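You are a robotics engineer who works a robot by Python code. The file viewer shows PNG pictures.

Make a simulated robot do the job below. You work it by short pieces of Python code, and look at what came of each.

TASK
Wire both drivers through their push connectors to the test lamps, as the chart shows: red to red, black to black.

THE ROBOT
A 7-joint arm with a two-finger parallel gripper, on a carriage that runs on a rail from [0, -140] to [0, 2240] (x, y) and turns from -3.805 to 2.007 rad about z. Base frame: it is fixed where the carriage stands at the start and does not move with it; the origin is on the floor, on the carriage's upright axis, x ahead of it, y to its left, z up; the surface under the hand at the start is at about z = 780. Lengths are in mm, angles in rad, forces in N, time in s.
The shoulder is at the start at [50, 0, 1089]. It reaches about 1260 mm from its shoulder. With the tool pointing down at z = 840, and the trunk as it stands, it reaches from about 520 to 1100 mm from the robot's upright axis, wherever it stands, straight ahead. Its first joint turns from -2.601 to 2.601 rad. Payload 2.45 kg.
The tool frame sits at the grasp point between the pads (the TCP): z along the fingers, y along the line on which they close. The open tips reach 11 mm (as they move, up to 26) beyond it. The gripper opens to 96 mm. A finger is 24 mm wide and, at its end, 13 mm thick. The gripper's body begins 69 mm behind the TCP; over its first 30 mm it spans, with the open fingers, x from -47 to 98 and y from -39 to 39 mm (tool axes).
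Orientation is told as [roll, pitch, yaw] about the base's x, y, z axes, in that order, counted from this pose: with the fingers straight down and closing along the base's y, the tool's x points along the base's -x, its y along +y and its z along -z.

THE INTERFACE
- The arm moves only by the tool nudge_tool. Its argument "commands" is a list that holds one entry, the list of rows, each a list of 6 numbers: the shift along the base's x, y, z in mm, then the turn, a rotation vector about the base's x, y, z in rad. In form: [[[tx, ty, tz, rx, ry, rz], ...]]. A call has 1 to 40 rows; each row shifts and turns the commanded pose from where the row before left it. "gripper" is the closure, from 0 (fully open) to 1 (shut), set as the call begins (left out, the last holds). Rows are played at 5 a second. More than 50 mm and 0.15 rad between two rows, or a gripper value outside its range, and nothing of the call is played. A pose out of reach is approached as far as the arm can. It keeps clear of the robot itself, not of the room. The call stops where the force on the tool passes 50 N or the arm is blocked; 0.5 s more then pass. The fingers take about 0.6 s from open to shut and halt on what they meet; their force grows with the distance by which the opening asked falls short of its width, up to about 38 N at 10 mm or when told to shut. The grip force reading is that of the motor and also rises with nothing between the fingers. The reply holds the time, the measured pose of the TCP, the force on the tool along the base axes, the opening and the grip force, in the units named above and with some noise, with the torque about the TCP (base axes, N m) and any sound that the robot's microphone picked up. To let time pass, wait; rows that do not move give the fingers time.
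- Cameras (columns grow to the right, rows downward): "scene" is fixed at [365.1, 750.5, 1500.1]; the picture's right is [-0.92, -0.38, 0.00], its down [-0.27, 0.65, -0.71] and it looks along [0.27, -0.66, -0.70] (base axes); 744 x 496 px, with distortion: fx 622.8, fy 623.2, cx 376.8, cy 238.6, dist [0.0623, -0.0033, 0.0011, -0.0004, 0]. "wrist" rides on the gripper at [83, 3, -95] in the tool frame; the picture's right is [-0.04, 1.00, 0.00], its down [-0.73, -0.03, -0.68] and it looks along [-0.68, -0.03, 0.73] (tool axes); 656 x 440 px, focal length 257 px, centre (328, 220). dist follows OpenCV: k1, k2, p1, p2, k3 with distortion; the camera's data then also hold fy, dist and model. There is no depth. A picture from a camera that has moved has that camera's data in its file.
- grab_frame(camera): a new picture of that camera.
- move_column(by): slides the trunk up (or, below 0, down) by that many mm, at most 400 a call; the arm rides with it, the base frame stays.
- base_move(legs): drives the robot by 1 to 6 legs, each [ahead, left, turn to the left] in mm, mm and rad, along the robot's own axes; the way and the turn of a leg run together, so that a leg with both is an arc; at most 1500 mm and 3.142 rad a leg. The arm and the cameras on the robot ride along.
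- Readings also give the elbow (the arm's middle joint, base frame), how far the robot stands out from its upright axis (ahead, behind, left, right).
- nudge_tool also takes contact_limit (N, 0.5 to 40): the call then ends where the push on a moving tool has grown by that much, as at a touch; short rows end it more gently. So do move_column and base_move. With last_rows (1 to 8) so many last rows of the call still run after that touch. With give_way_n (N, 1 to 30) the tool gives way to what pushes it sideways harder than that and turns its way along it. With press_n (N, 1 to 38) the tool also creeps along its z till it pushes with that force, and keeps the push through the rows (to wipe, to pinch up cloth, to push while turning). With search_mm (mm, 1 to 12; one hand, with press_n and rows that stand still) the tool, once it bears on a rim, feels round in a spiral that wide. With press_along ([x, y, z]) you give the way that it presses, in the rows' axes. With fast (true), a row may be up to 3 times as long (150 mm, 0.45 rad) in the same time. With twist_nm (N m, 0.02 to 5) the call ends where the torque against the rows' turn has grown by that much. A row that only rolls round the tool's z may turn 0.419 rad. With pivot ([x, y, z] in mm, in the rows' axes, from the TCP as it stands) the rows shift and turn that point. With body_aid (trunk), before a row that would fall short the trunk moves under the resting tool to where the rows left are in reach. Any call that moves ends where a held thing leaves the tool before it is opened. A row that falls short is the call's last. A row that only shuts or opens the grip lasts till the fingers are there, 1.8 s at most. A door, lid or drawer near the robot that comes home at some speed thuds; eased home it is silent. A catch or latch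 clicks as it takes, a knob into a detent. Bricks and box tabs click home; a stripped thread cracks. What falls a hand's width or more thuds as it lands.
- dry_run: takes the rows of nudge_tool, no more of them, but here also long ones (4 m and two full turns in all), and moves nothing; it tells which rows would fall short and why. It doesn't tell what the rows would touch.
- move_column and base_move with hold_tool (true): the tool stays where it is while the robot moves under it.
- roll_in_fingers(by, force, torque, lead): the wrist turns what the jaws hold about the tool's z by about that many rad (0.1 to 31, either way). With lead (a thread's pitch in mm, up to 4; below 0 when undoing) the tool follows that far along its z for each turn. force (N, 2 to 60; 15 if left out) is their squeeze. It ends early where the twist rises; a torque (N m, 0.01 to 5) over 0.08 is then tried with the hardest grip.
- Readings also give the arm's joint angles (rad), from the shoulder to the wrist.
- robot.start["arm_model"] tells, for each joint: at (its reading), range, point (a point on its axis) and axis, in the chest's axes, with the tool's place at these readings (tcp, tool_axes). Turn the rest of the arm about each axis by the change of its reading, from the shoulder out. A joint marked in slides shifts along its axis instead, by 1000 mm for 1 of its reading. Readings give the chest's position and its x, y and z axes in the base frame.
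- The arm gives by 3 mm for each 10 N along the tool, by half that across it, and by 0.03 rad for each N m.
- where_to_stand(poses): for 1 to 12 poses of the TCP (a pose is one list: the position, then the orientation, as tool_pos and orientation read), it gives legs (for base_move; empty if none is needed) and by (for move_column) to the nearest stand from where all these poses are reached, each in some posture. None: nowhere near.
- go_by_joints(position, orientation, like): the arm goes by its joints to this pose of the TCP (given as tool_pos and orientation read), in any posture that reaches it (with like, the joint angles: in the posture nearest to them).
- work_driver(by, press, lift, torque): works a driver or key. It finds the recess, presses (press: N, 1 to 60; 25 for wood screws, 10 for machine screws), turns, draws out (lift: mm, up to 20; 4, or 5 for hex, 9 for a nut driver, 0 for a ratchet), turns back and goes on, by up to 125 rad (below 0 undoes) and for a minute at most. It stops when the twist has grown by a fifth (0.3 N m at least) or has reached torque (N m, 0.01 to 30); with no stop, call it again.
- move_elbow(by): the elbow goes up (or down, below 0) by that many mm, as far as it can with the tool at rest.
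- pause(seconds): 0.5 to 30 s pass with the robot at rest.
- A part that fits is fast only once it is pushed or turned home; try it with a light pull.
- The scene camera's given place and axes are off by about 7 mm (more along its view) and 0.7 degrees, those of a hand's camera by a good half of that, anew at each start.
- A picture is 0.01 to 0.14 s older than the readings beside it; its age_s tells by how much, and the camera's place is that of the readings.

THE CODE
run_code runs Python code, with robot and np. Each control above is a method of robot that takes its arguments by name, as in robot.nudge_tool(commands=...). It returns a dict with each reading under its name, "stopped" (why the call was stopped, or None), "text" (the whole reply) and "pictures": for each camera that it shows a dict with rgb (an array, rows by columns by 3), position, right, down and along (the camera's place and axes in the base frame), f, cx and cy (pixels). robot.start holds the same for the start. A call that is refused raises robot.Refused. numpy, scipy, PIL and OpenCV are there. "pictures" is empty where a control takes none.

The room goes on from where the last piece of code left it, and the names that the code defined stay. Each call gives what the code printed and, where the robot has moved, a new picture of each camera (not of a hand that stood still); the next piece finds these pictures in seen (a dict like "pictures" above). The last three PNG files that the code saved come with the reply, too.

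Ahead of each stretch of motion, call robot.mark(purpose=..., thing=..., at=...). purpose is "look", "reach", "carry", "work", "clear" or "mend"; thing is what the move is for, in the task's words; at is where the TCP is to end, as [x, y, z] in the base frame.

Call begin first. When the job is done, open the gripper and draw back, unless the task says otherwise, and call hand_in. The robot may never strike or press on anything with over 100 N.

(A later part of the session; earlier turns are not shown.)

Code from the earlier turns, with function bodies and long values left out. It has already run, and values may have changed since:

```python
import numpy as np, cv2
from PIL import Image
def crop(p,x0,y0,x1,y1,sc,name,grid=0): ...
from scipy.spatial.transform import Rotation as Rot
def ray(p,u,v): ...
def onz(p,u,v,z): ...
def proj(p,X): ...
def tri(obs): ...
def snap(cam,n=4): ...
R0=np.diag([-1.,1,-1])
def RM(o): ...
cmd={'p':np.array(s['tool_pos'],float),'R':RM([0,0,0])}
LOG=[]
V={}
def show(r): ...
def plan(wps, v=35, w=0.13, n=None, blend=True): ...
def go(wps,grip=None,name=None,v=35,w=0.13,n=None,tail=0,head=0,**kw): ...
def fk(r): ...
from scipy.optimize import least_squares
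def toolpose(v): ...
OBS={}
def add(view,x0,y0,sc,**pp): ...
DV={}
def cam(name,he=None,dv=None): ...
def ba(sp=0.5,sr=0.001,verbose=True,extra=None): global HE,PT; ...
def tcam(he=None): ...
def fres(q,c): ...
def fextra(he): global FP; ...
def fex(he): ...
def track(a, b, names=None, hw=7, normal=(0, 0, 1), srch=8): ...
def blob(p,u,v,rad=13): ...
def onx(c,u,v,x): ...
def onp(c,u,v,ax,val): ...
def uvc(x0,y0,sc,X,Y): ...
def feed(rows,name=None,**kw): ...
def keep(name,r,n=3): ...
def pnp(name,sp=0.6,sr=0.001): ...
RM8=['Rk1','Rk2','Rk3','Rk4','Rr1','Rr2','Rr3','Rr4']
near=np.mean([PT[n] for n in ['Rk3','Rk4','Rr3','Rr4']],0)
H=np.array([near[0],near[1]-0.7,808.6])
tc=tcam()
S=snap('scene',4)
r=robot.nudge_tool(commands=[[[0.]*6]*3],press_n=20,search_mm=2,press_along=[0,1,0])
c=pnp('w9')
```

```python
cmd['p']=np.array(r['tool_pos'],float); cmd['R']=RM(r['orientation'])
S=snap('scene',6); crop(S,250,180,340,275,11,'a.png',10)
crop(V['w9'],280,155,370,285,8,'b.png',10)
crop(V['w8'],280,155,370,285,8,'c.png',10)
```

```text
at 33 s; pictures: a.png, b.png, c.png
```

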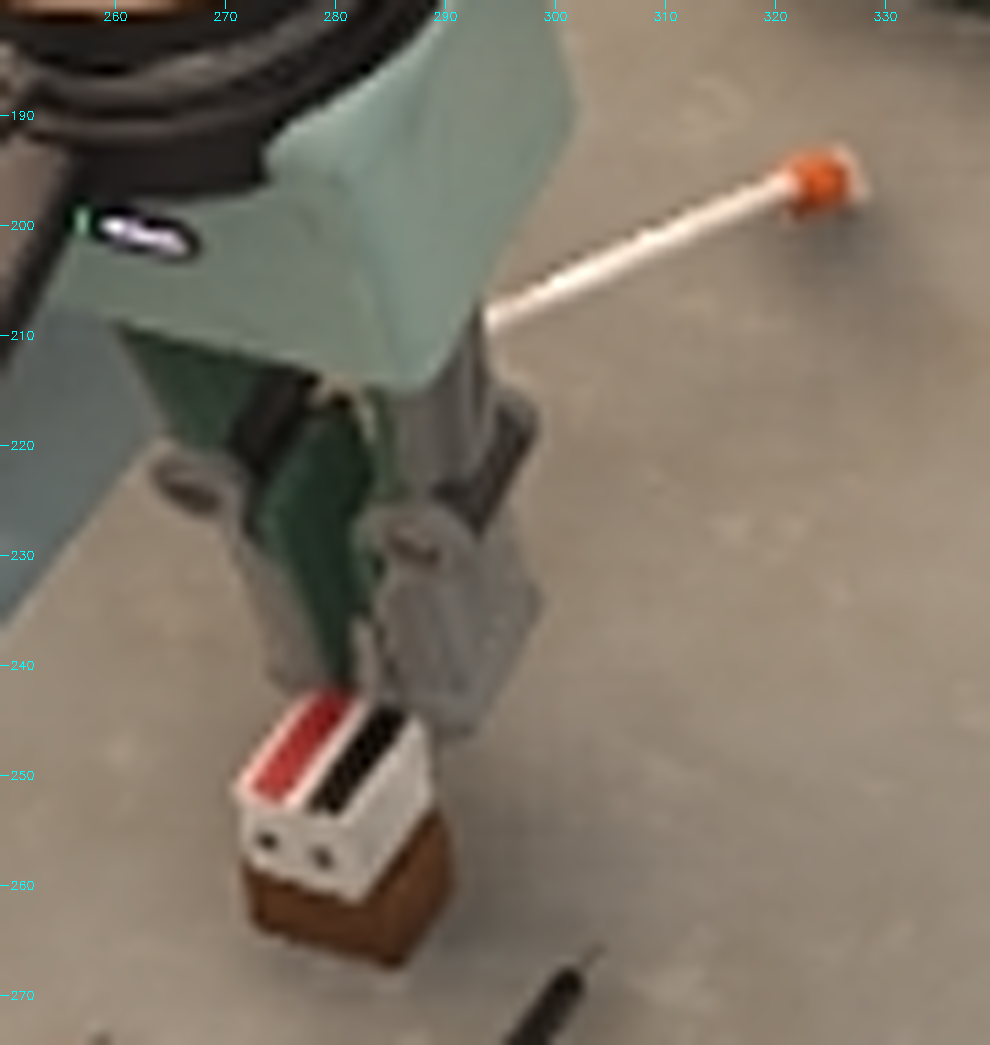

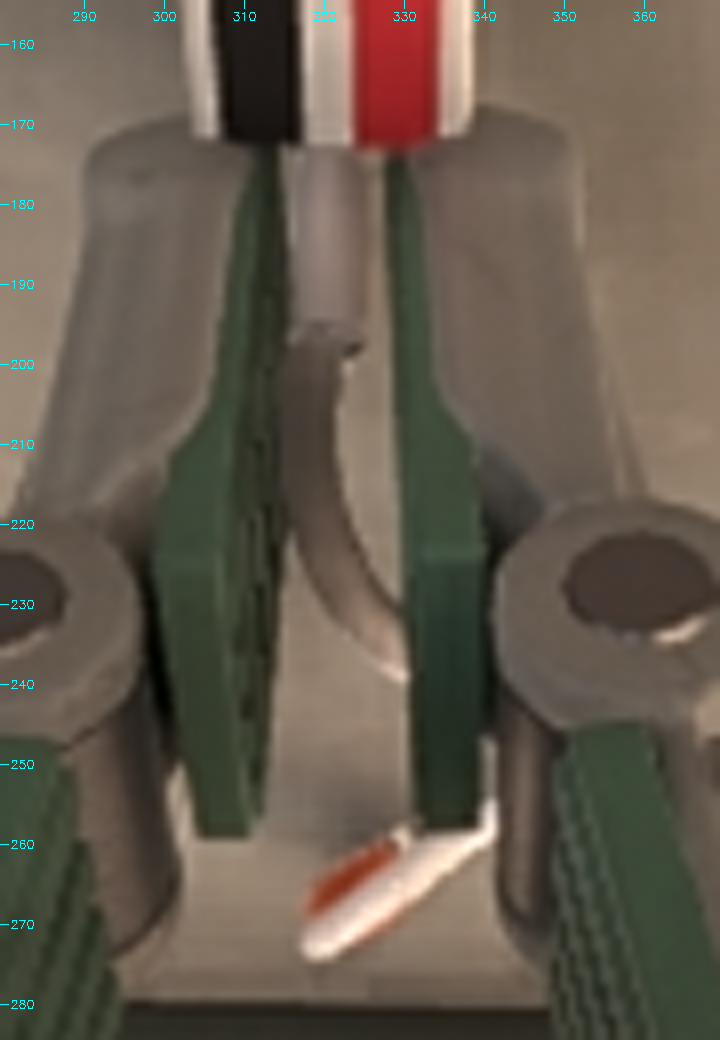

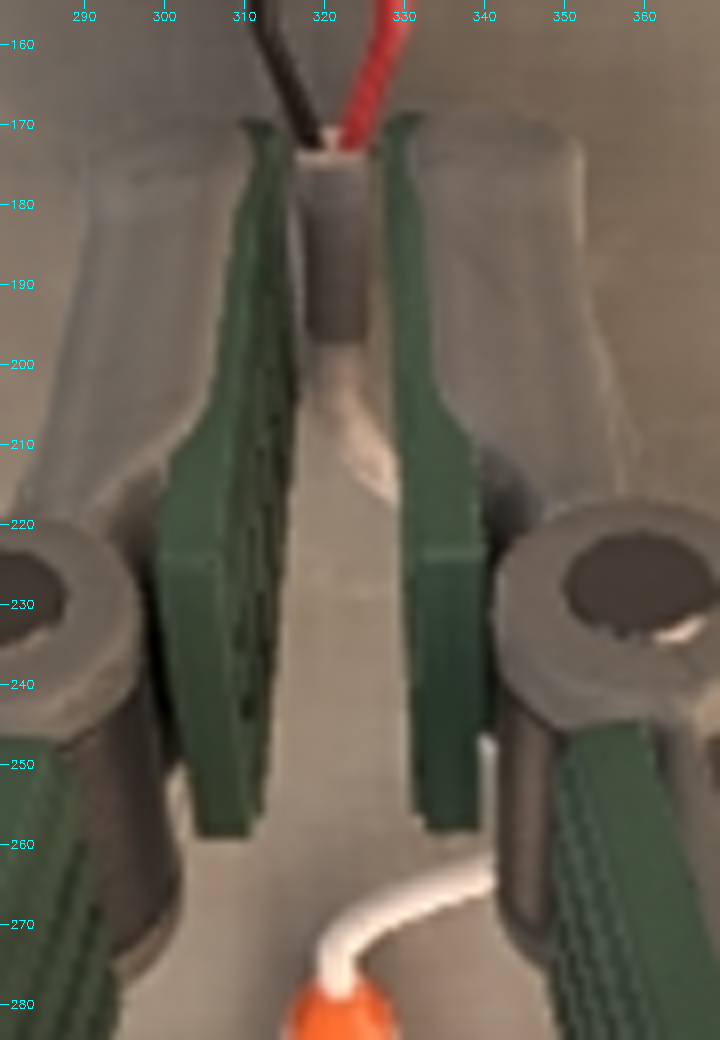

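```python
def tile(items,sc,name,W=60,Hh=60,cols=3):
    ims=[]
    for k,x0,y0 in items:
        crop(V[k],x0,y0,x0+W,y0+Hh,sc,'_t.jpg',10); ims.append(np.array(Image.open('_t.jpg')))
    while len(ims)%cols: ims.append(ims[0]*0)
    Image.fromarray(np.vstack([np.hstack(ims[i:i+cols]) for i in range(0,len(ims),cols)])).save(name)
crop(V['w2'],45,5,135,105,10,'a.png',10)
crop(V['w9'],0,155,100,225,12,'b.png',10)
crop(V['w3'],0,25,90,140,9,'c.png',10)
```

```text
at 33 s; pictures: a.png, b.png, c.png
```

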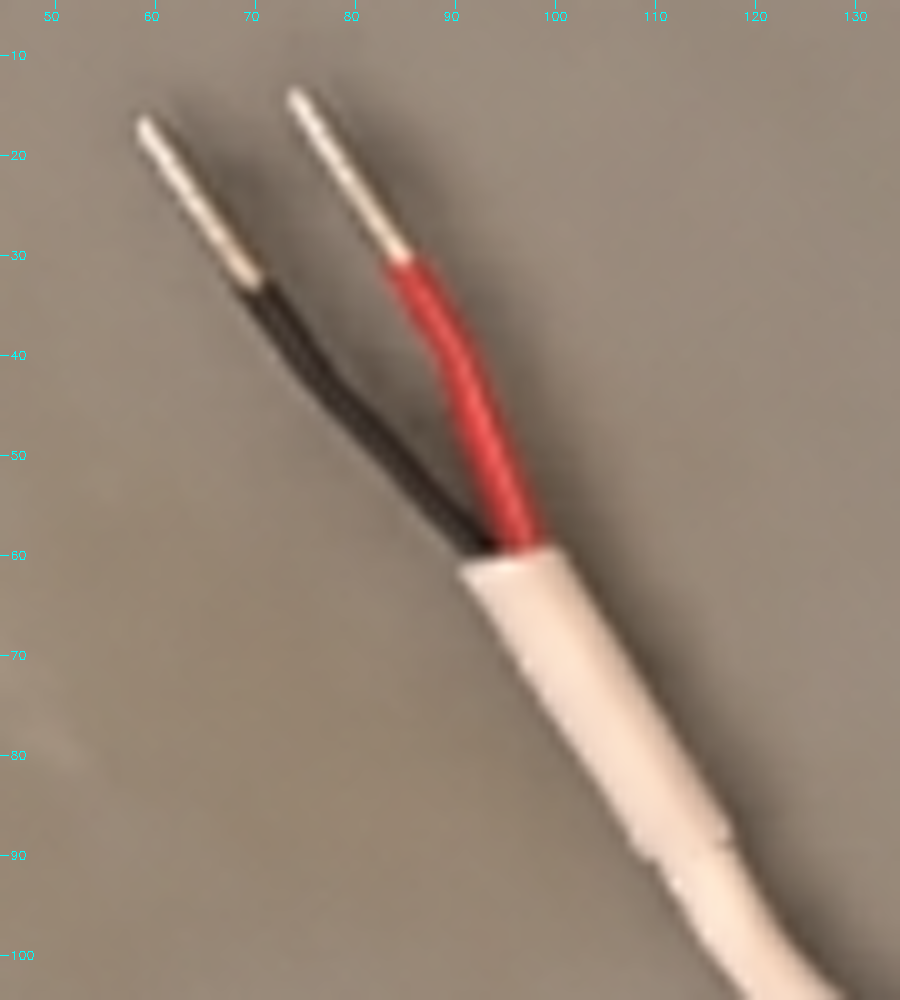

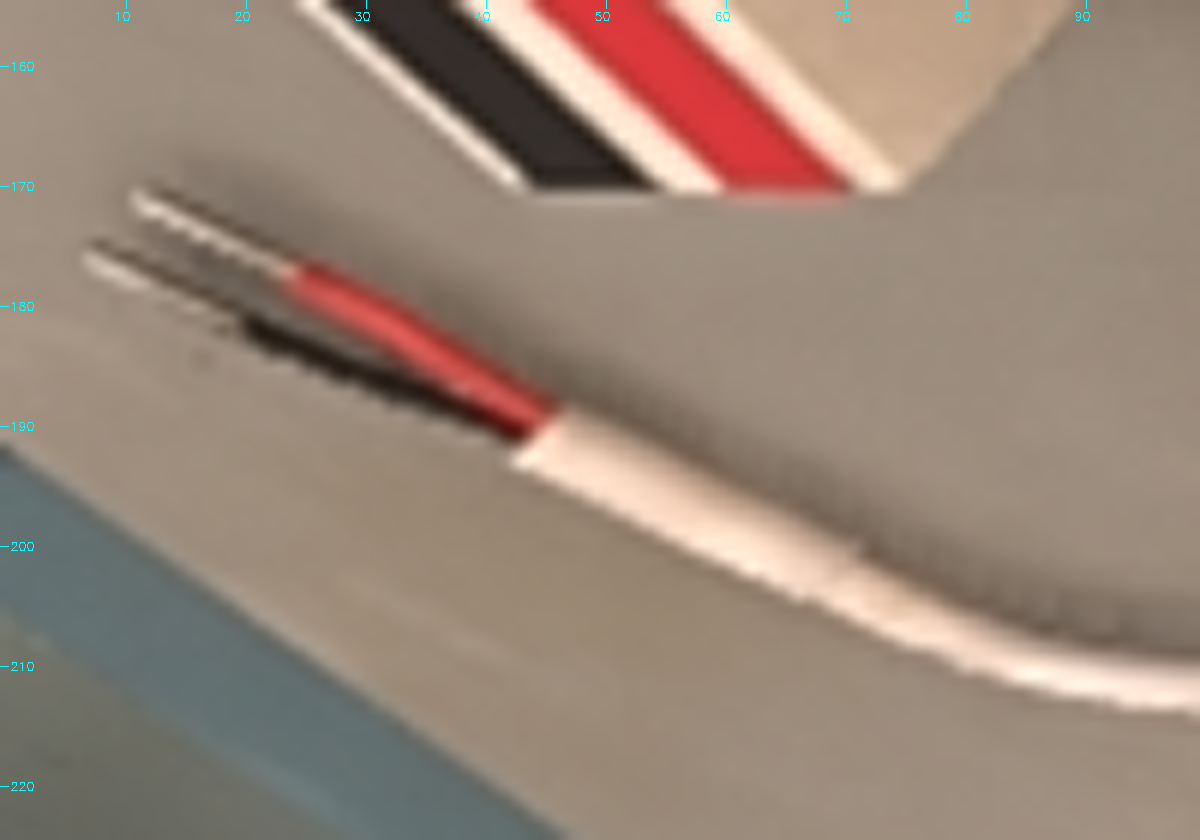

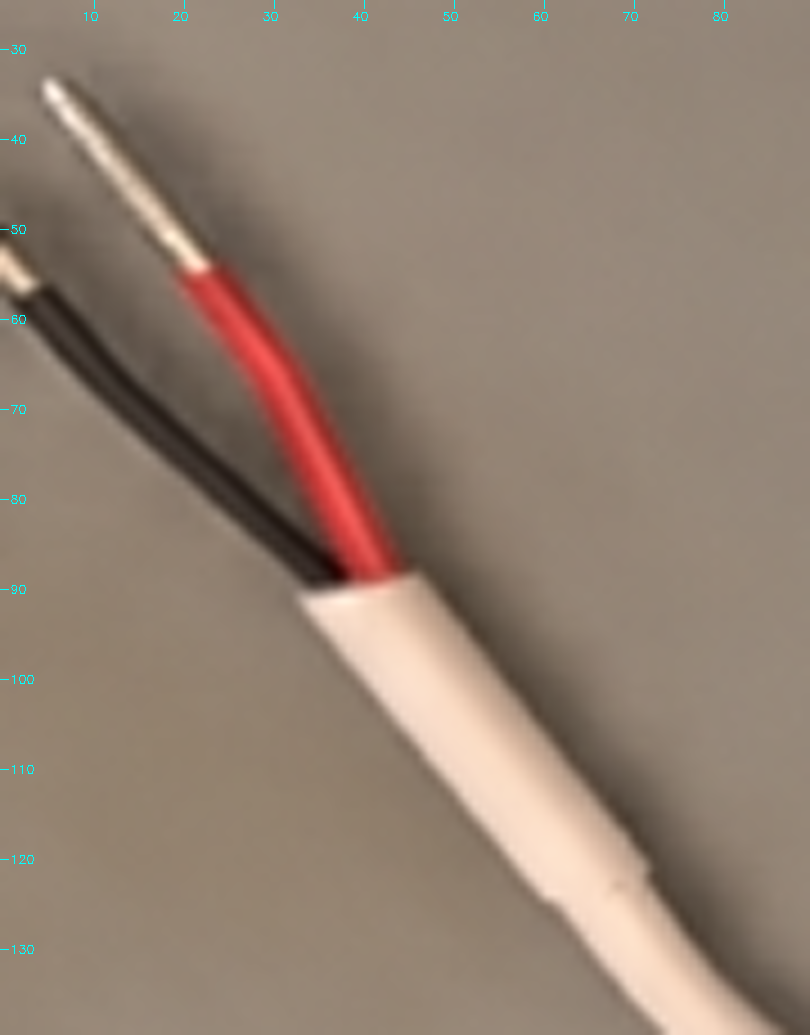

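```python
add('w2',45,5,10,gbt=(141,116),gbb=(256,287),grt=(293,88),grb=(406,262),gs1=(508,557),gs2=(688,852))
add('w9',0,155,12,gbt=(82,250),gbb=(243,323),grt=(131,192),grb=(295,275),gs1=(538,435),gs2=(838,574),Fk4=(534,193),Fk3=(668,193),Fr4=(732,195),Fr3=(863,193))
add('w3',0,25,9,gbb=(30,291),grt=(49,76),grb=(203,269),gs1=(358,585),gs2=(600,890))
crop(V['w9'],0,90,120,180,10,'a.png',10)
crop(V['w9'],235,0,395,140,7,'b.png',10)
crop(V['w9'],160,265,370,340,6,'c.png',10)
```

```text
at 33 s; pictures: a.png, b.png, c.png
```

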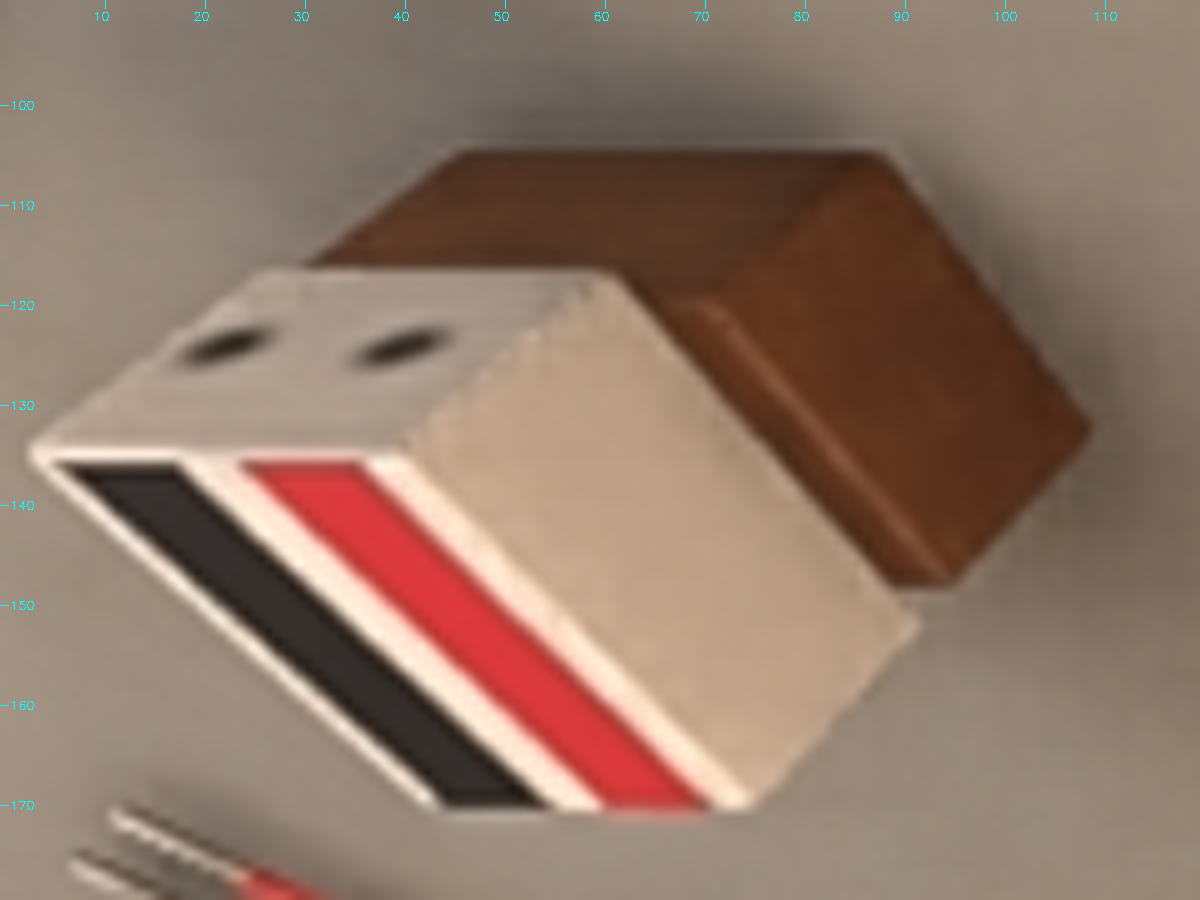

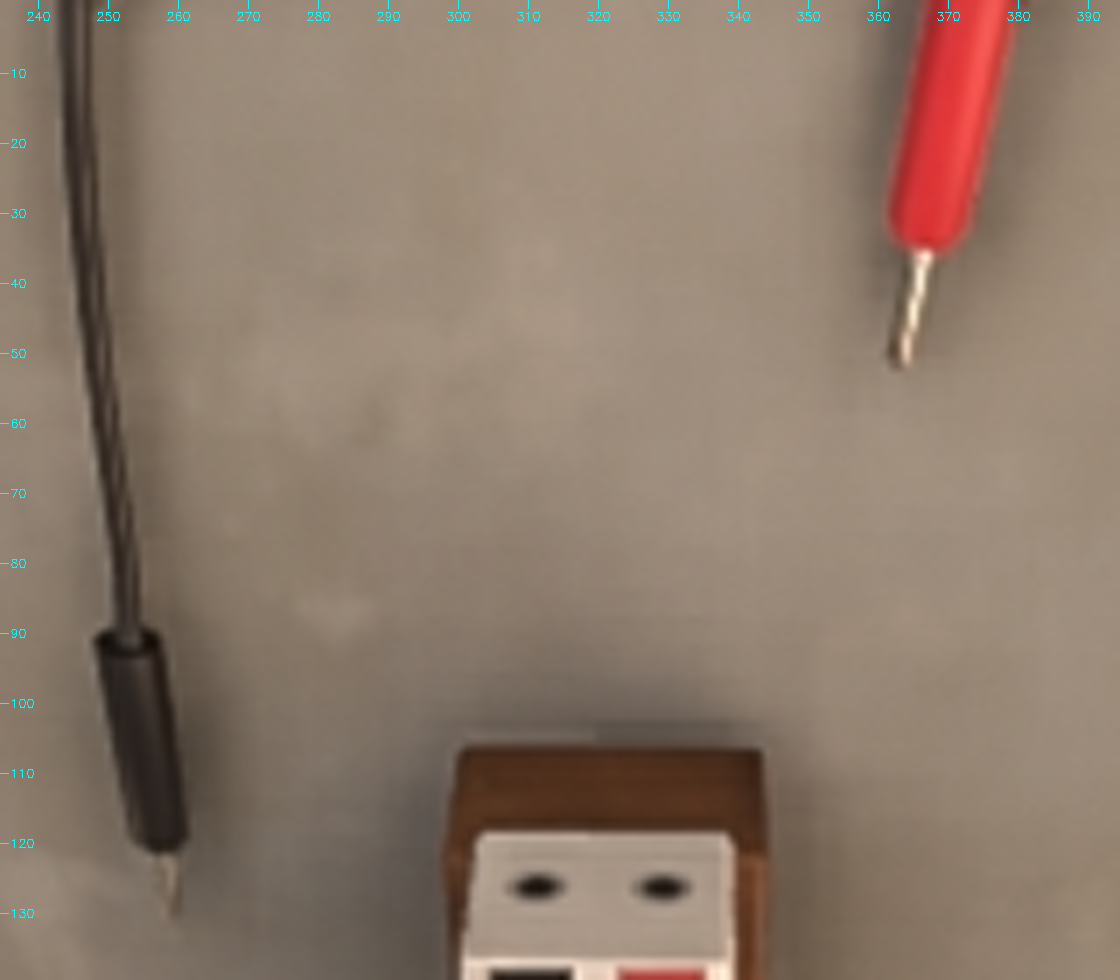

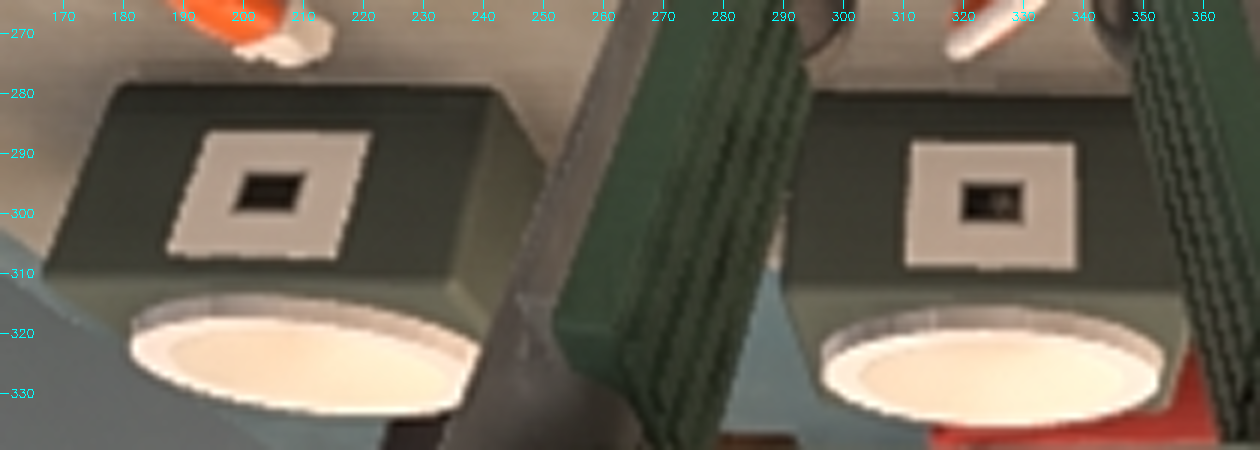

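```python
add('w9',0,90,10,Fk1=(48,461),Fk2=(180,461),Fr1=(236,461),Fr2=(360,460),Fhk=(227,346),Fhr=(402,348))
add('w3',130,0,7,Fhr=(628,38))
add('w5',135,0,8,Fr1=(428,85),Fr2=(607,178),Fr3=(524,762),Fr4=(377,692),Fk3=(297,655),Fk4=(138,588),Fk2=(336,35),Fhr=(600,79))
track('w4','w5',RM8+['Rbt','Rrt']);track('w4','w5',['Fp1','Fp2','Fp3','Fp4','Fh'],normal=(0,1,0))
add('w9',235,0,7,Rbt=(174,917),Rrt=(897,369))
add('w9',265,80,8,Rk1=(319,469),Rk2=(417,468),Rk3=(425,746),Rk4=(340,745),Rr1=(466,469),Rr2=(567,469),Rr3=(557,746),Rr4=(472,747),Rhk=(374,374),Rhr=(518,375))
add('w9',160,265,6,Fp1=(205,130),Fp2=(374,131),Fp3=(337,260),Fp4=(165,256),Fh=(268,193),Rp1=(910,141),Rp2=(1076,143),Rp3=(1078,270),Rp4=(904,267),Rh=(992,203))
for k in list(OBS):
    if k[1] in('Rbs','Rrs'): del OBS[k]
ba(sp=0.5,extra=fex)
```

```text
cost 260.23251044000745 dof 364 HE [ 2.82  2.72 -0.35] [-2.64  4.85 -3.25] sd [0.36 0.29 0.68] [1.35 1.62 2.06]
w0 [-0.27  0.08 -0.04] [ 0.3   0.35 -0.01] tp-T [-0.14 -0.15  0.71]
w1 [ 0.07 -0.62 -0.04] [-0.44 -0.2  -0.96] tp-T [-0.48  0.18 -0.43]
w2 [-0.   -0.11 -0.17] [0.38 0.39 0.97] tp-T [ 0.22 -0.21  0.16]
w3 [-0.17 -0.19 -0.14] [ 0.49 -0.95 -0.14] tp-T [0.05 0.53 1.07]
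w4 [ 0.17  0.43 -0.03] [-0.34  0.04 -0.32] tp-T [-0.07  0.96 -0.07]
w5 [ 0.16  0.37 -0.03] [-0.04  0.29 -0.58] tp-T [-0.12  0.94 -0.1 ]
w6 [ 0.21 -0.22  0.31] [-0.46 -0.19  0.59] tp-T [-0.45  0.9  -0.3 ]
w7 [-0.06 -0.23 -0.2 ] [-0.05 -0.1  -0.32] tp-T [ 0.21  0.42 -0.34]
w8 [-0.45  0.18  0.24] [-0.01  0.05  0.11] tp-T [-0.13  0.94  0.12]
w9 [0.34 0.3  0.12] [-0.12  0.65  0.86] tp-T [-1.    0.26 -0.42]
Rbt [713.44 205.06 787.67] [0.24 0.32 0.74]
Rrt [768.92 245.62 787.62] [0.33 0.36 0.76]
Rk1 [742.68 220.44 817.18] [0.26 0.32 0.71]
Rk2 [748.32 220.41 817.18] [0.26 0.32 0.72]
Rk3 [748.07 199.43 817.07] [0.24 0.32 0.71]
Rk4 [742.66 199.58 817.13] [0.24 0.32 0.71]
Rr1 [751.31 220.5  817.18] [0.27 0.33 0.72]
Rr2 [756.94 220.41 817.13] [0.27 0.33 0.72]
Rr3 [756.84 199.35 817.15] [0.25 0.33 0.72]
Rr4 [751.32 199.39 817.11] [0.25 0.33 0.72]
Rw1 [738.52 218.83 785.07] [0.45 0.34 0.92]
Rw2 [737.94 201.54 785.65] [0.31 0.34 0.8 ]
fbt [659.07 186.81 786.03] [0.26 0.4  0.93]
fbb [662.16 181.38 788.83] [0.26 0.41 0.9 ]
frt [666.57 191.24 786.95] [0.26 0.39 0.93]
frb [669.71 185.32 788.58] [0.26 0.39 0.91]
Fp1 [593.53   1.97 795.99] [0.53 0.77 0.82]
Fp2 [625.7    0.32 795.17] [0.48 0.77 0.82]
Fp3 [626.04   0.6  820.33] [0.46 0.74 0.78]
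Fp4 [593.33   0.38 820.07] [0.52 0.76 0.78]
Fh [609.57   1.21 807.98] [0.49 0.76 0.8 ]
Rp1 [732.98   1.43 795.7 ] [0.43 1.09 0.94]
Rp2 [765.82   0.05 794.88] [0.47 1.15 0.96]
Rp3 [765.81   0.63 820.13] [0.45 1.09 0.88]
Rp4 [733.16   0.96 820.27] [0.41 1.05 0.86]
Rh [749.32   0.14 807.3 ] [0.44 1.1  0.91]
Fr1 [611.47 220.66 817.31] [0.36 0.39 0.75]
Fr2 [617.29 220.65 817.22] [0.34 0.38 0.75]
Fr3 [617.09 199.41 817.02] [0.32 0.38 0.74]
Fr4 [611.5  199.6  817.28] [0.34 0.39 0.74]
Fk3 [608.39 199.49 817.05] [0.35 0.39 0.75]
Fk4 [602.94 199.8  817.52] [0.36 0.4  0.75]
Rhk [745.49 221.48 808.77] [0.26 0.33 0.73]
Rhr [754.07 221.48 808.93] [0.27 0.33 0.74]
gbt [526.67 168.1  787.25] [0.7  0.56 0.9 ]
gbb [530.46 162.06 787.22] [0.67 0.56 0.89]
grt [533.78 172.54 787.09] [0.65 0.54 0.88]
grb [538.06 166.66 787.48] [0.63 0.54 0.88]
gs1 [541.26 153.49 787.75] [0.62 0.56 0.87]
gs2 [548.39 139.6  786.76] [0.59 0.58 0.87]
Fk2 [608.44 220.6  817.01] [0.37 0.39 0.76]
Fhr [614.29 221.67 809.19] [0.35 0.38 0.76]
at 33 s; pictures: none, as the robot has not moved
```

```python
robot.mark(purpose='mend',thing='rear plug lead, wire end',at=[750,160,842])
r=go([(cmd['p']+[0,-6,0.5],None),([750,162,842],RM([0,0,-1.555]))],v=8,w=0.05,tail=1,name='w10')
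S=snap('scene',6); crop(S,250,175,350,275,10,'a.png',10)
crop(V['w10'],270,115,380,300,6,'b.png',10)
```

```text
t 34.6 pos [750.8, 164.9, 842.6] ori [-0.001, 0.0, -1.556] F [0.1, 0.2, -0.5] T [0.02, 0.02, 0.01] w 7.8 g 38.2 stop None | cmd [750. 162. 842.]
   > joints allow a turn about the tool's z of: [1.222, -4.712]
at 35 s; pictures: scene, wrist, a.png, b.png
```

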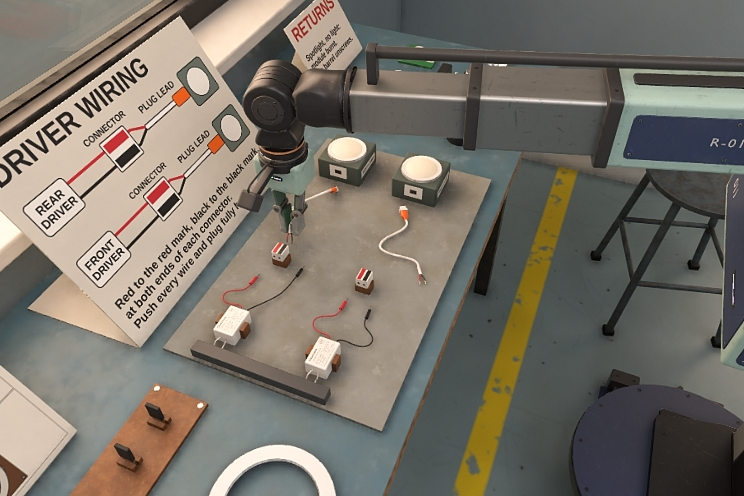

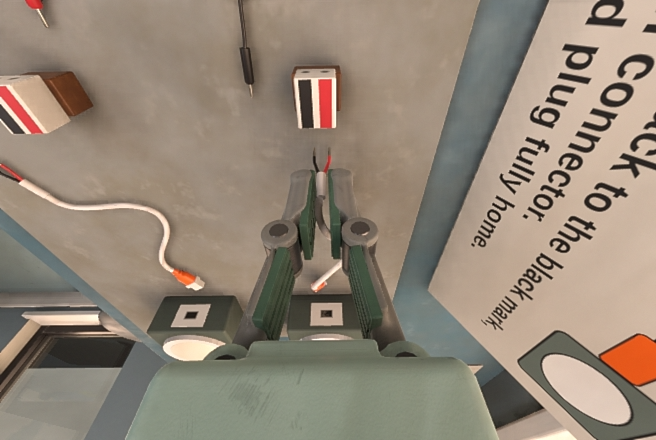

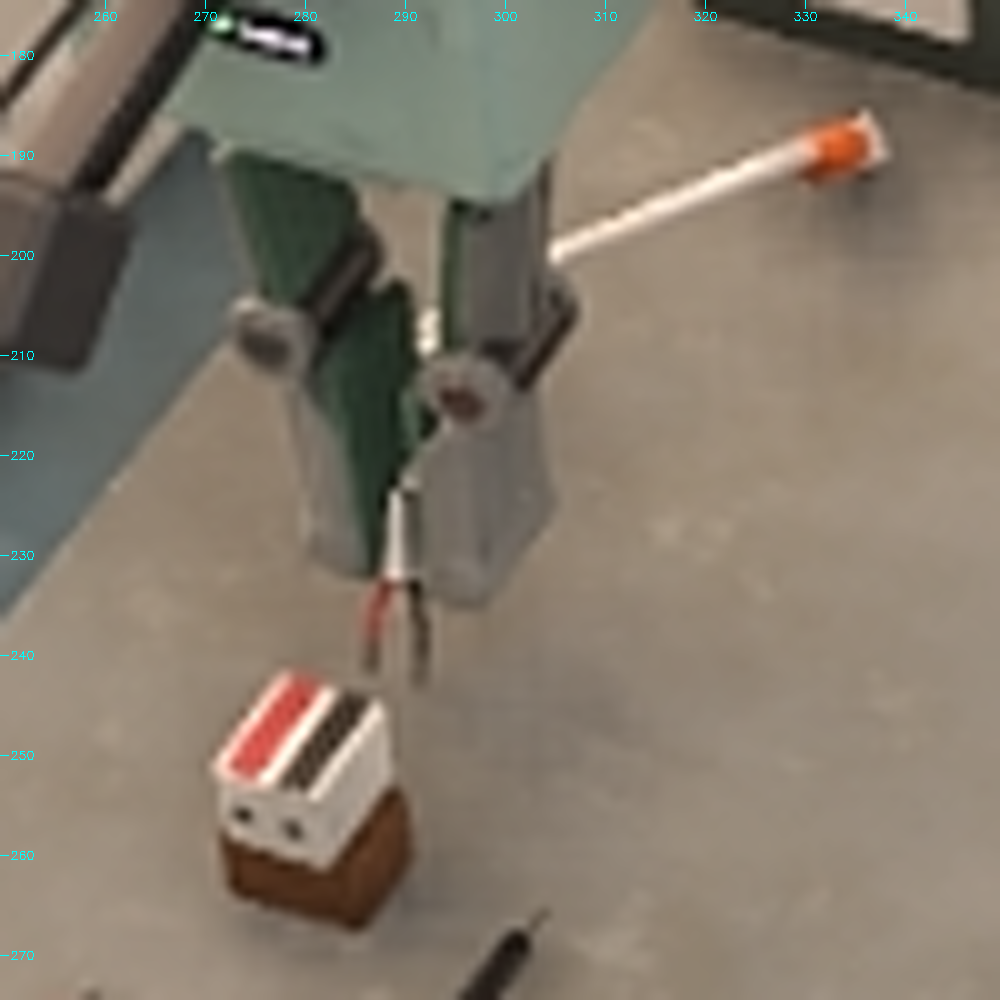

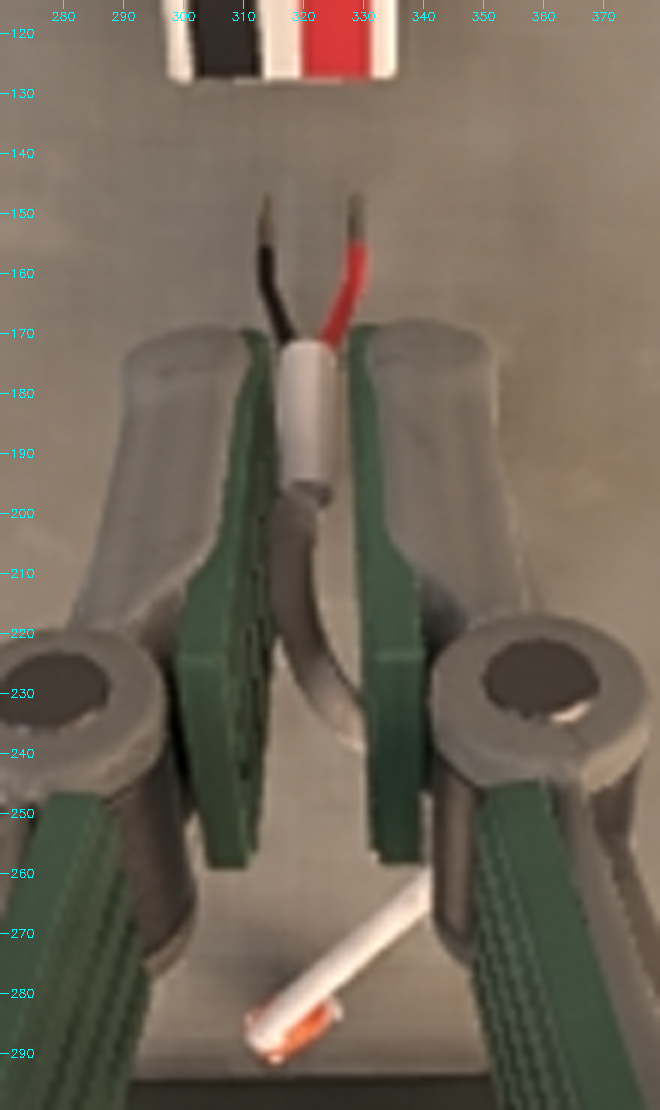

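```python
robot.mark(purpose='mend',thing='rear plug lead, wire end',at=[750,143,812.3])
r=feed([[0,-1,-4.5],[0,-1,-4],[0,-3,-1.5],[0,-3,-2],[0,-3,-2.5],[0,-3,-3],[0,-2.5,-3],[0,-2,-3],[0,-1.5,-2.5],[0,-1,-1.8],[0,-0.5,-1.2],[0,0,-0.8],[0,0,-0.6],[0,0,0],[0,0,0]],name='w11',contact_limit=14)
S=snap('scene',6); crop(S,250,175,350,275,10,'a.png',10)
crop(V['w11'],265,115,385,245,8,'b.png',10)
```

```text
t 37.8 pos [752.2, 140.5, 813.5] ori [0.002, 0.003, -1.559] F [1.8, -3.6, 5.5] T [0.02, -0.03, -0.07] w 8.4 g 37.9 stop None | cmd [750.  140.5 811.6]
   > mean force: [1.26, -4.33, 5.79]
   > joints allow a turn about the tool's z of: [1.222, -4.712]
at 38 s; pictures: scene, wrist, a.png, b.png
```

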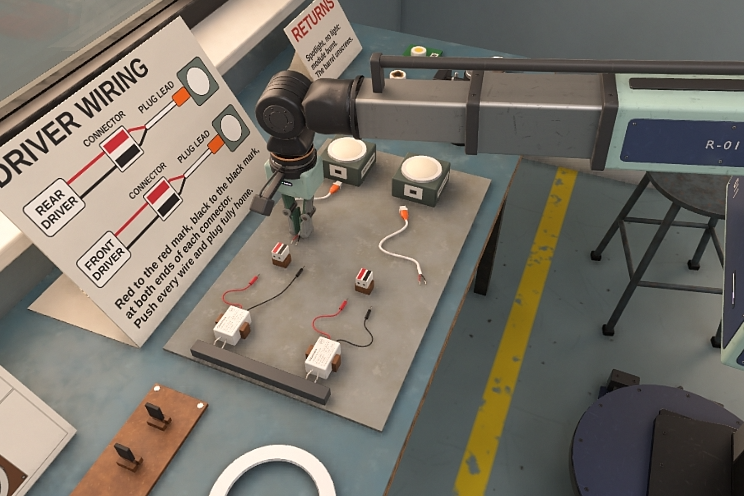

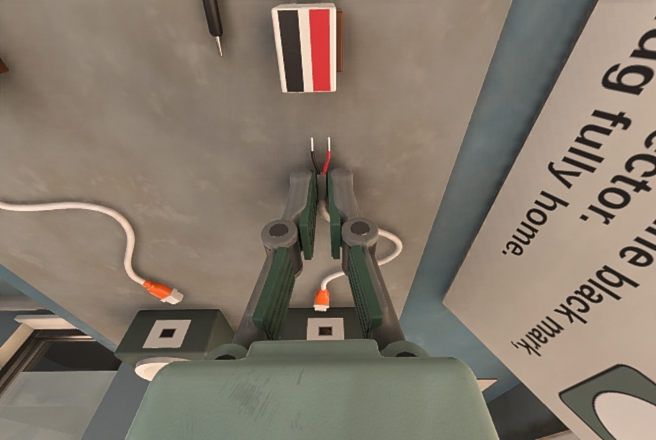

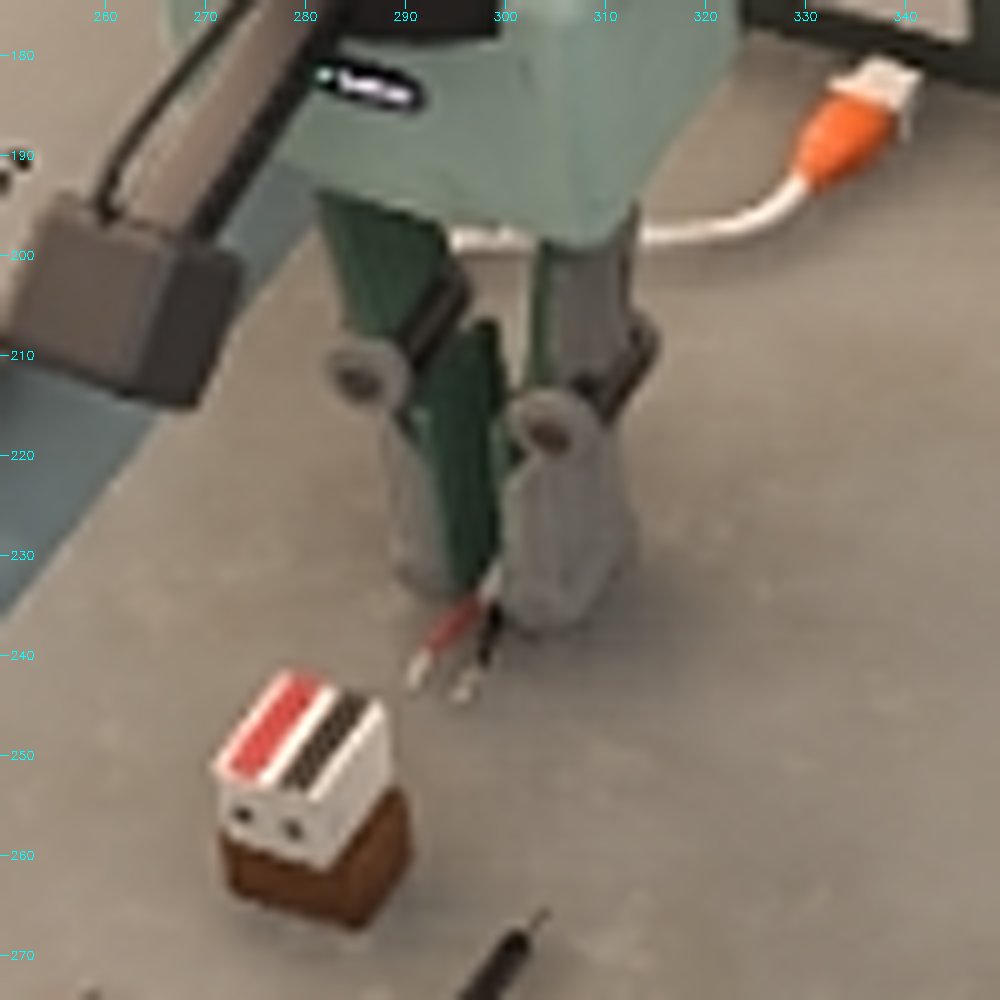

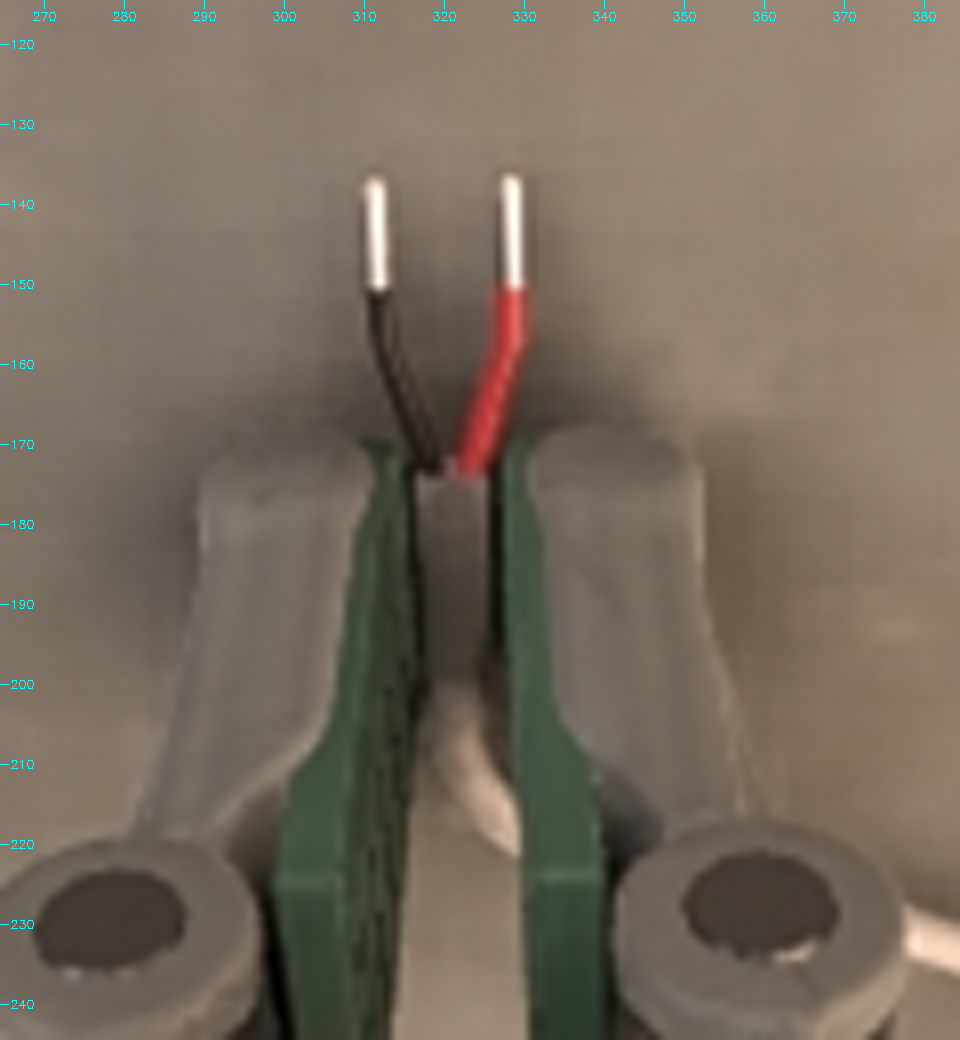

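```python
LP=['Fp1','Fp2','Fp3','Fp4','Fh','Rp1','Rp2','Rp3','Rp4','Rh']
track('w6','w11',RM8+['Rbt'],hw=4);track('w6','w11',LP,hw=5,normal=(0,1,0))
c=pnp('w11'); print(V['w11']['T'][0],fk(r))
tips=[onz(c,*uvc(265,115,8,*a),785.8) for a in [(375,177),(511,173)]]
TP=[c['Rt'].T@(X-c['t']) for X in tips]; print(TP,np.linalg.norm(TP[0]-TP[1]))
tc=tcam()
# lengths from the flat grip (w5)
f5={n:onp(tc,*uvc(265,115,8,*a),2,24.95) for n,a in dict(t=(443.5,183),b=(447,295.5),sh=(451,467)).items()}; print(f5)
T=(TP[0]+TP[1])/2
for n,a in dict(b=(446.5,288),sh=(451,474)).items():
    Ln=np.linalg.norm(f5['t']-f5[n]); o,d=ray(tc,*uvc(265,115,8,*a)); q=(T-o)@d; e=np.linalg.norm(o+d*q-T); X=o+d*(q+np.sqrt(Ln**2-e**2)); u=(T-X)/Ln; print(n,Ln,X,np.degrees(np.arcsin(u[2])),np.degrees(np.arcsin(u[1])))
for k in ['w5','w6','w11']:
    im=V[k]['rgb'].astype(float)
    print(k,'pin',im[133:154,327:330,1].mean(1).round().astype(int).tolist())
    print(k,'sh',(im[168:178,322:324,0]-im[168:178,322:324,1]).mean(1).round().astype(int).tolist())
```

```text
w11 n 18 rms px 1.33 dv [-1.03 -0.24  0.31] t [751.63 139.72 813.95]
[752.67 139.96 813.65] [751.84 138.98 814.35]
[array([29.59, -3.79, 28.24]), array([29.52,  4.74, 28.25])] 8.529799775572375
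{'t': array([30.55,  0.63, 24.95]), 'b': array([23.04,  0.43, 24.95]), 'sh': array([10.35, -0.01, 24.95])}
b 7.513297321169738 [22.06  0.29 27.84] 3.0683593744131277 1.4413229395576392
sh 20.211218080085054 [ 9.57 -0.06 25.31] 8.343731183743616 1.5109009594935734
w5 pin [118, 115, 112, 110, 109, 142, 168, 164, 157, 154, 150, 150, 149, 149, 149, 149, 147, 143, 131, 84, 66]
w5 sh [42, 50, 56, 58, 54, 42, 26, 17, 14, 14]
w6 pin [108, 108, 110, 109, 102, 158, 186, 178, 174, 170, 165, 162, 160, 157, 157, 156, 152, 146, 137, 92, 72]
w6 sh [51, 62, 74, 81, 78, 62, 40, 26, 18, 16]
w11 pin [128, 129, 125, 121, 178, 203, 201, 192, 189, 187, 182, 179, 175, 172, 168, 164, 159, 148, 97, 77, 77]
w11 sh [52, 62, 72, 82, 88, 82, 61, 36, 20, 13]
at 38 s; pictures: none, as the robot has not moved
```

```python
def resid(name,drop=1.0):
    c=cam(name); out={}
    for (v,n),uv in list(OBS.items()):
        if v==name and n in PT:
            e=uv-proj(c,PT[n]); out[n]=e.round(1).tolist()
            if np.linalg.norm(e)>drop: del OBS[(v,n)]
    return out
print(resid('w11',1.3)); c=pnp('w11')
tips=[onz(c,*uvc(265,115,8,*a),785.8) for a in [(375,177),(511,173)]]
TP=[c['Rt'].T@(X-c['t']) for X in tips]; print(TP,np.linalg.norm(TP[0]-TP[1]))
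def locate(name,refs,marks=None):
    for ref in refs:
        track(ref,name,[n for n in PT if n[1] in 'kr' and n[0] in 'RF' and n[2] in '1234'],hw=4,srch=5)
        track(ref,name,[n for n in PT if n[:2] in('Rh','Fh','Rp','Fp','Rg','Fg')],hw=4,normal=(0,1,0),srch=5)
    pnp(name); resid(name,1.2); return pnp(name)
```

```text
{'Rk1': [-0.5, 0.1], 'Rk2': [-0.1, -0.0], 'Rk3': [0.3, -0.0], 'Rk4': [-0.2, 0.1], 'Rr1': [0.1, -0.0], 'Rr2': [0.4, 0.1], 'Rr3': [0.5, -0.3], 'Rr4': [-0.2, 0.2], 'Fp1': [-0.0, -0.1], 'Fp2': [-0.2, -0.1], 'Fp3': [-0.1, -0.1], 'Fp4': [-0.3, 0.2], 'Fh': [0.1, -0.2], 'Rp1': [0.1, 0.1], 'Rp2': [-0.0, 0.2], 'Rp3': [-0.6, -5.4], 'Rp4': [0.6, -5.6], 'Rh': [0.6, 0.3]}
w11 n 16 rms px 0.23 dv [-1.04 -0.25  0.21] t [751.63 139.71 813.86]
[array([29.63, -3.78, 28.15]), array([29.56,  4.74, 28.16])] 8.523941614199698
at 38 s; pictures: none, as the robot has not moved
```

```python
def Rx(a): return Rot.from_rotvec([a,0,0]).as_matrix()
def Ry(a): return Rot.from_rotvec([0,a,0]).as_matrix()
def Rz(a): return Rot.from_rotvec([0,0,a]).as_matrix()
tip=np.array([29.6,0.48,28.15]); tdir=np.array([np.cos(.12),0.026,np.sin(.12)])
Rg=Rx(0.12)@Rz(-np.pi/2+0.022)
H=np.array([749.72,198.6,809.0])
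def tcp_for(X,R): return np.array(X)-R@R0@tip
def state(name,refs):
    c=locate(name,refs); X=c['t']+c['Rt']@tip
    print('tip',X,'tip-hole',X-H,'dir',(c['Rt']@tdir).round(3).tolist(),'ty',c['Rt'][:,1].round(3).tolist()); return X-H
p=tcp_for(H+[0,-8,0],Rg); print(p)
robot.mark(purpose='carry',thing='rear plug lead, wire end',at=p.tolist())
r=go([(cmd['p']+[0,1,8],None),(p+[0,-8,-1],Rg),(p,Rg)],v=8,w=0.05,tail=1,name='w12')
e=state('w12',['w6'])
crop(V['w12'],265,80,385,200,8,'a.png',10)
```

```text
[749.89 157.84 833.4 ]
t 39.4 pos [751.7, 157.0, 833.7] ori [0.001, 0.129, -1.549] F [-1.1, 0.3, -1.1] T [0.01, -0.01, -0.01] w 8.4 g 37.7 stop None | cmd [749.89 157.84 833.4 ]
   > joints allow a turn about the tool's z of: [1.222, -4.712]
w12 n 15 rms px 0.16 dv [0.14 0.62 0.31] t [751.78 157.88 834.07]
w12 n 15 rms px 0.16 dv [0.14 0.62 0.31] t [751.78 157.88 834.07]
tip [751.52 190.87 809.98] tip-hole [ 1.8  -7.73  0.98] dir [0.002, 1.0, 0.01] ty [1.0, 0.024, 0.002]
at 39 s; pictures: scene, wrist, a.png
```

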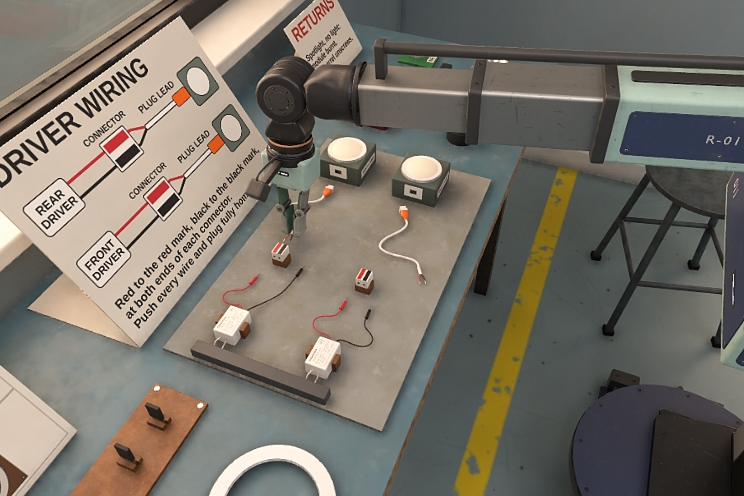

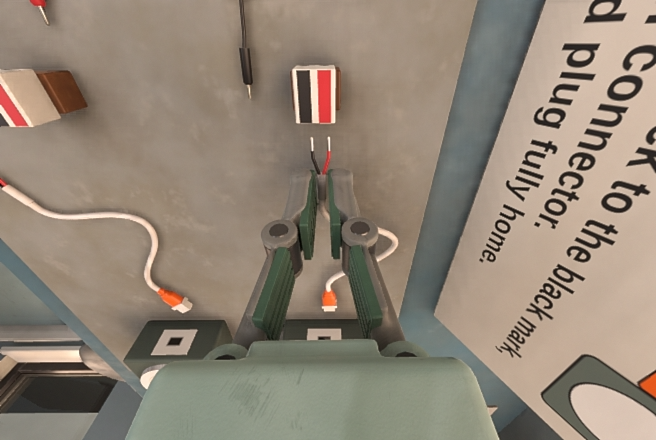

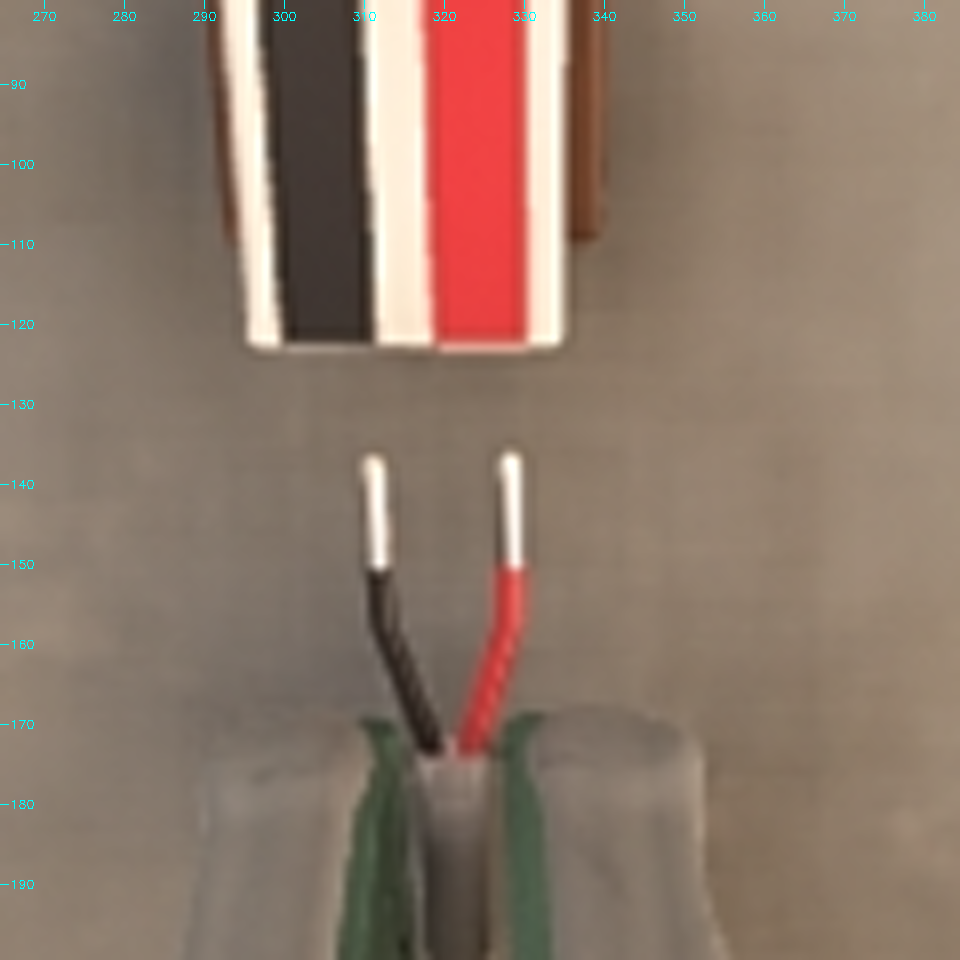

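```python
robot.mark(purpose='work',thing='rear plug lead into rear connector',at=tcp_for(H+[0,7.5,0],Rg).tolist())
r=feed([[-1.2,2.5,-0.6],[-0.6,2.5,-0.3],[0,1.8,0],[0,0,0]],name='w13')
e=state('w13',['w12'])
crop(V['w13'],265,80,385,200,8,'a.png',10)
```

```text
t 40.3 pos [748.0, 165.5, 832.6] ori [0.001, 0.129, -1.549] F [0.4, -0.7, 1.5] T [0.04, -0.03, -0.03] w 8.4 g 37.8 stop None | cmd [748.09 164.64 832.5 ]
   > joints allow a turn about the tool's z of: [1.222, -4.712]
w13 n 15 rms px 0.22 dv [ 0.44 -0.36  0.21] t [748.93 165.01 833.12]
w13 n 15 rms px 0.22 dv [ 0.44 -0.36  0.21] t [748.93 165.01 833.12]
tip [748.66 198.02 809.05] tip-hole [-1.06 -0.58  0.05] dir [0.002, 1.0, 0.01] ty [1.0, 0.024, 0.002]
at 40 s; pictures: scene, wrist, a.png
```

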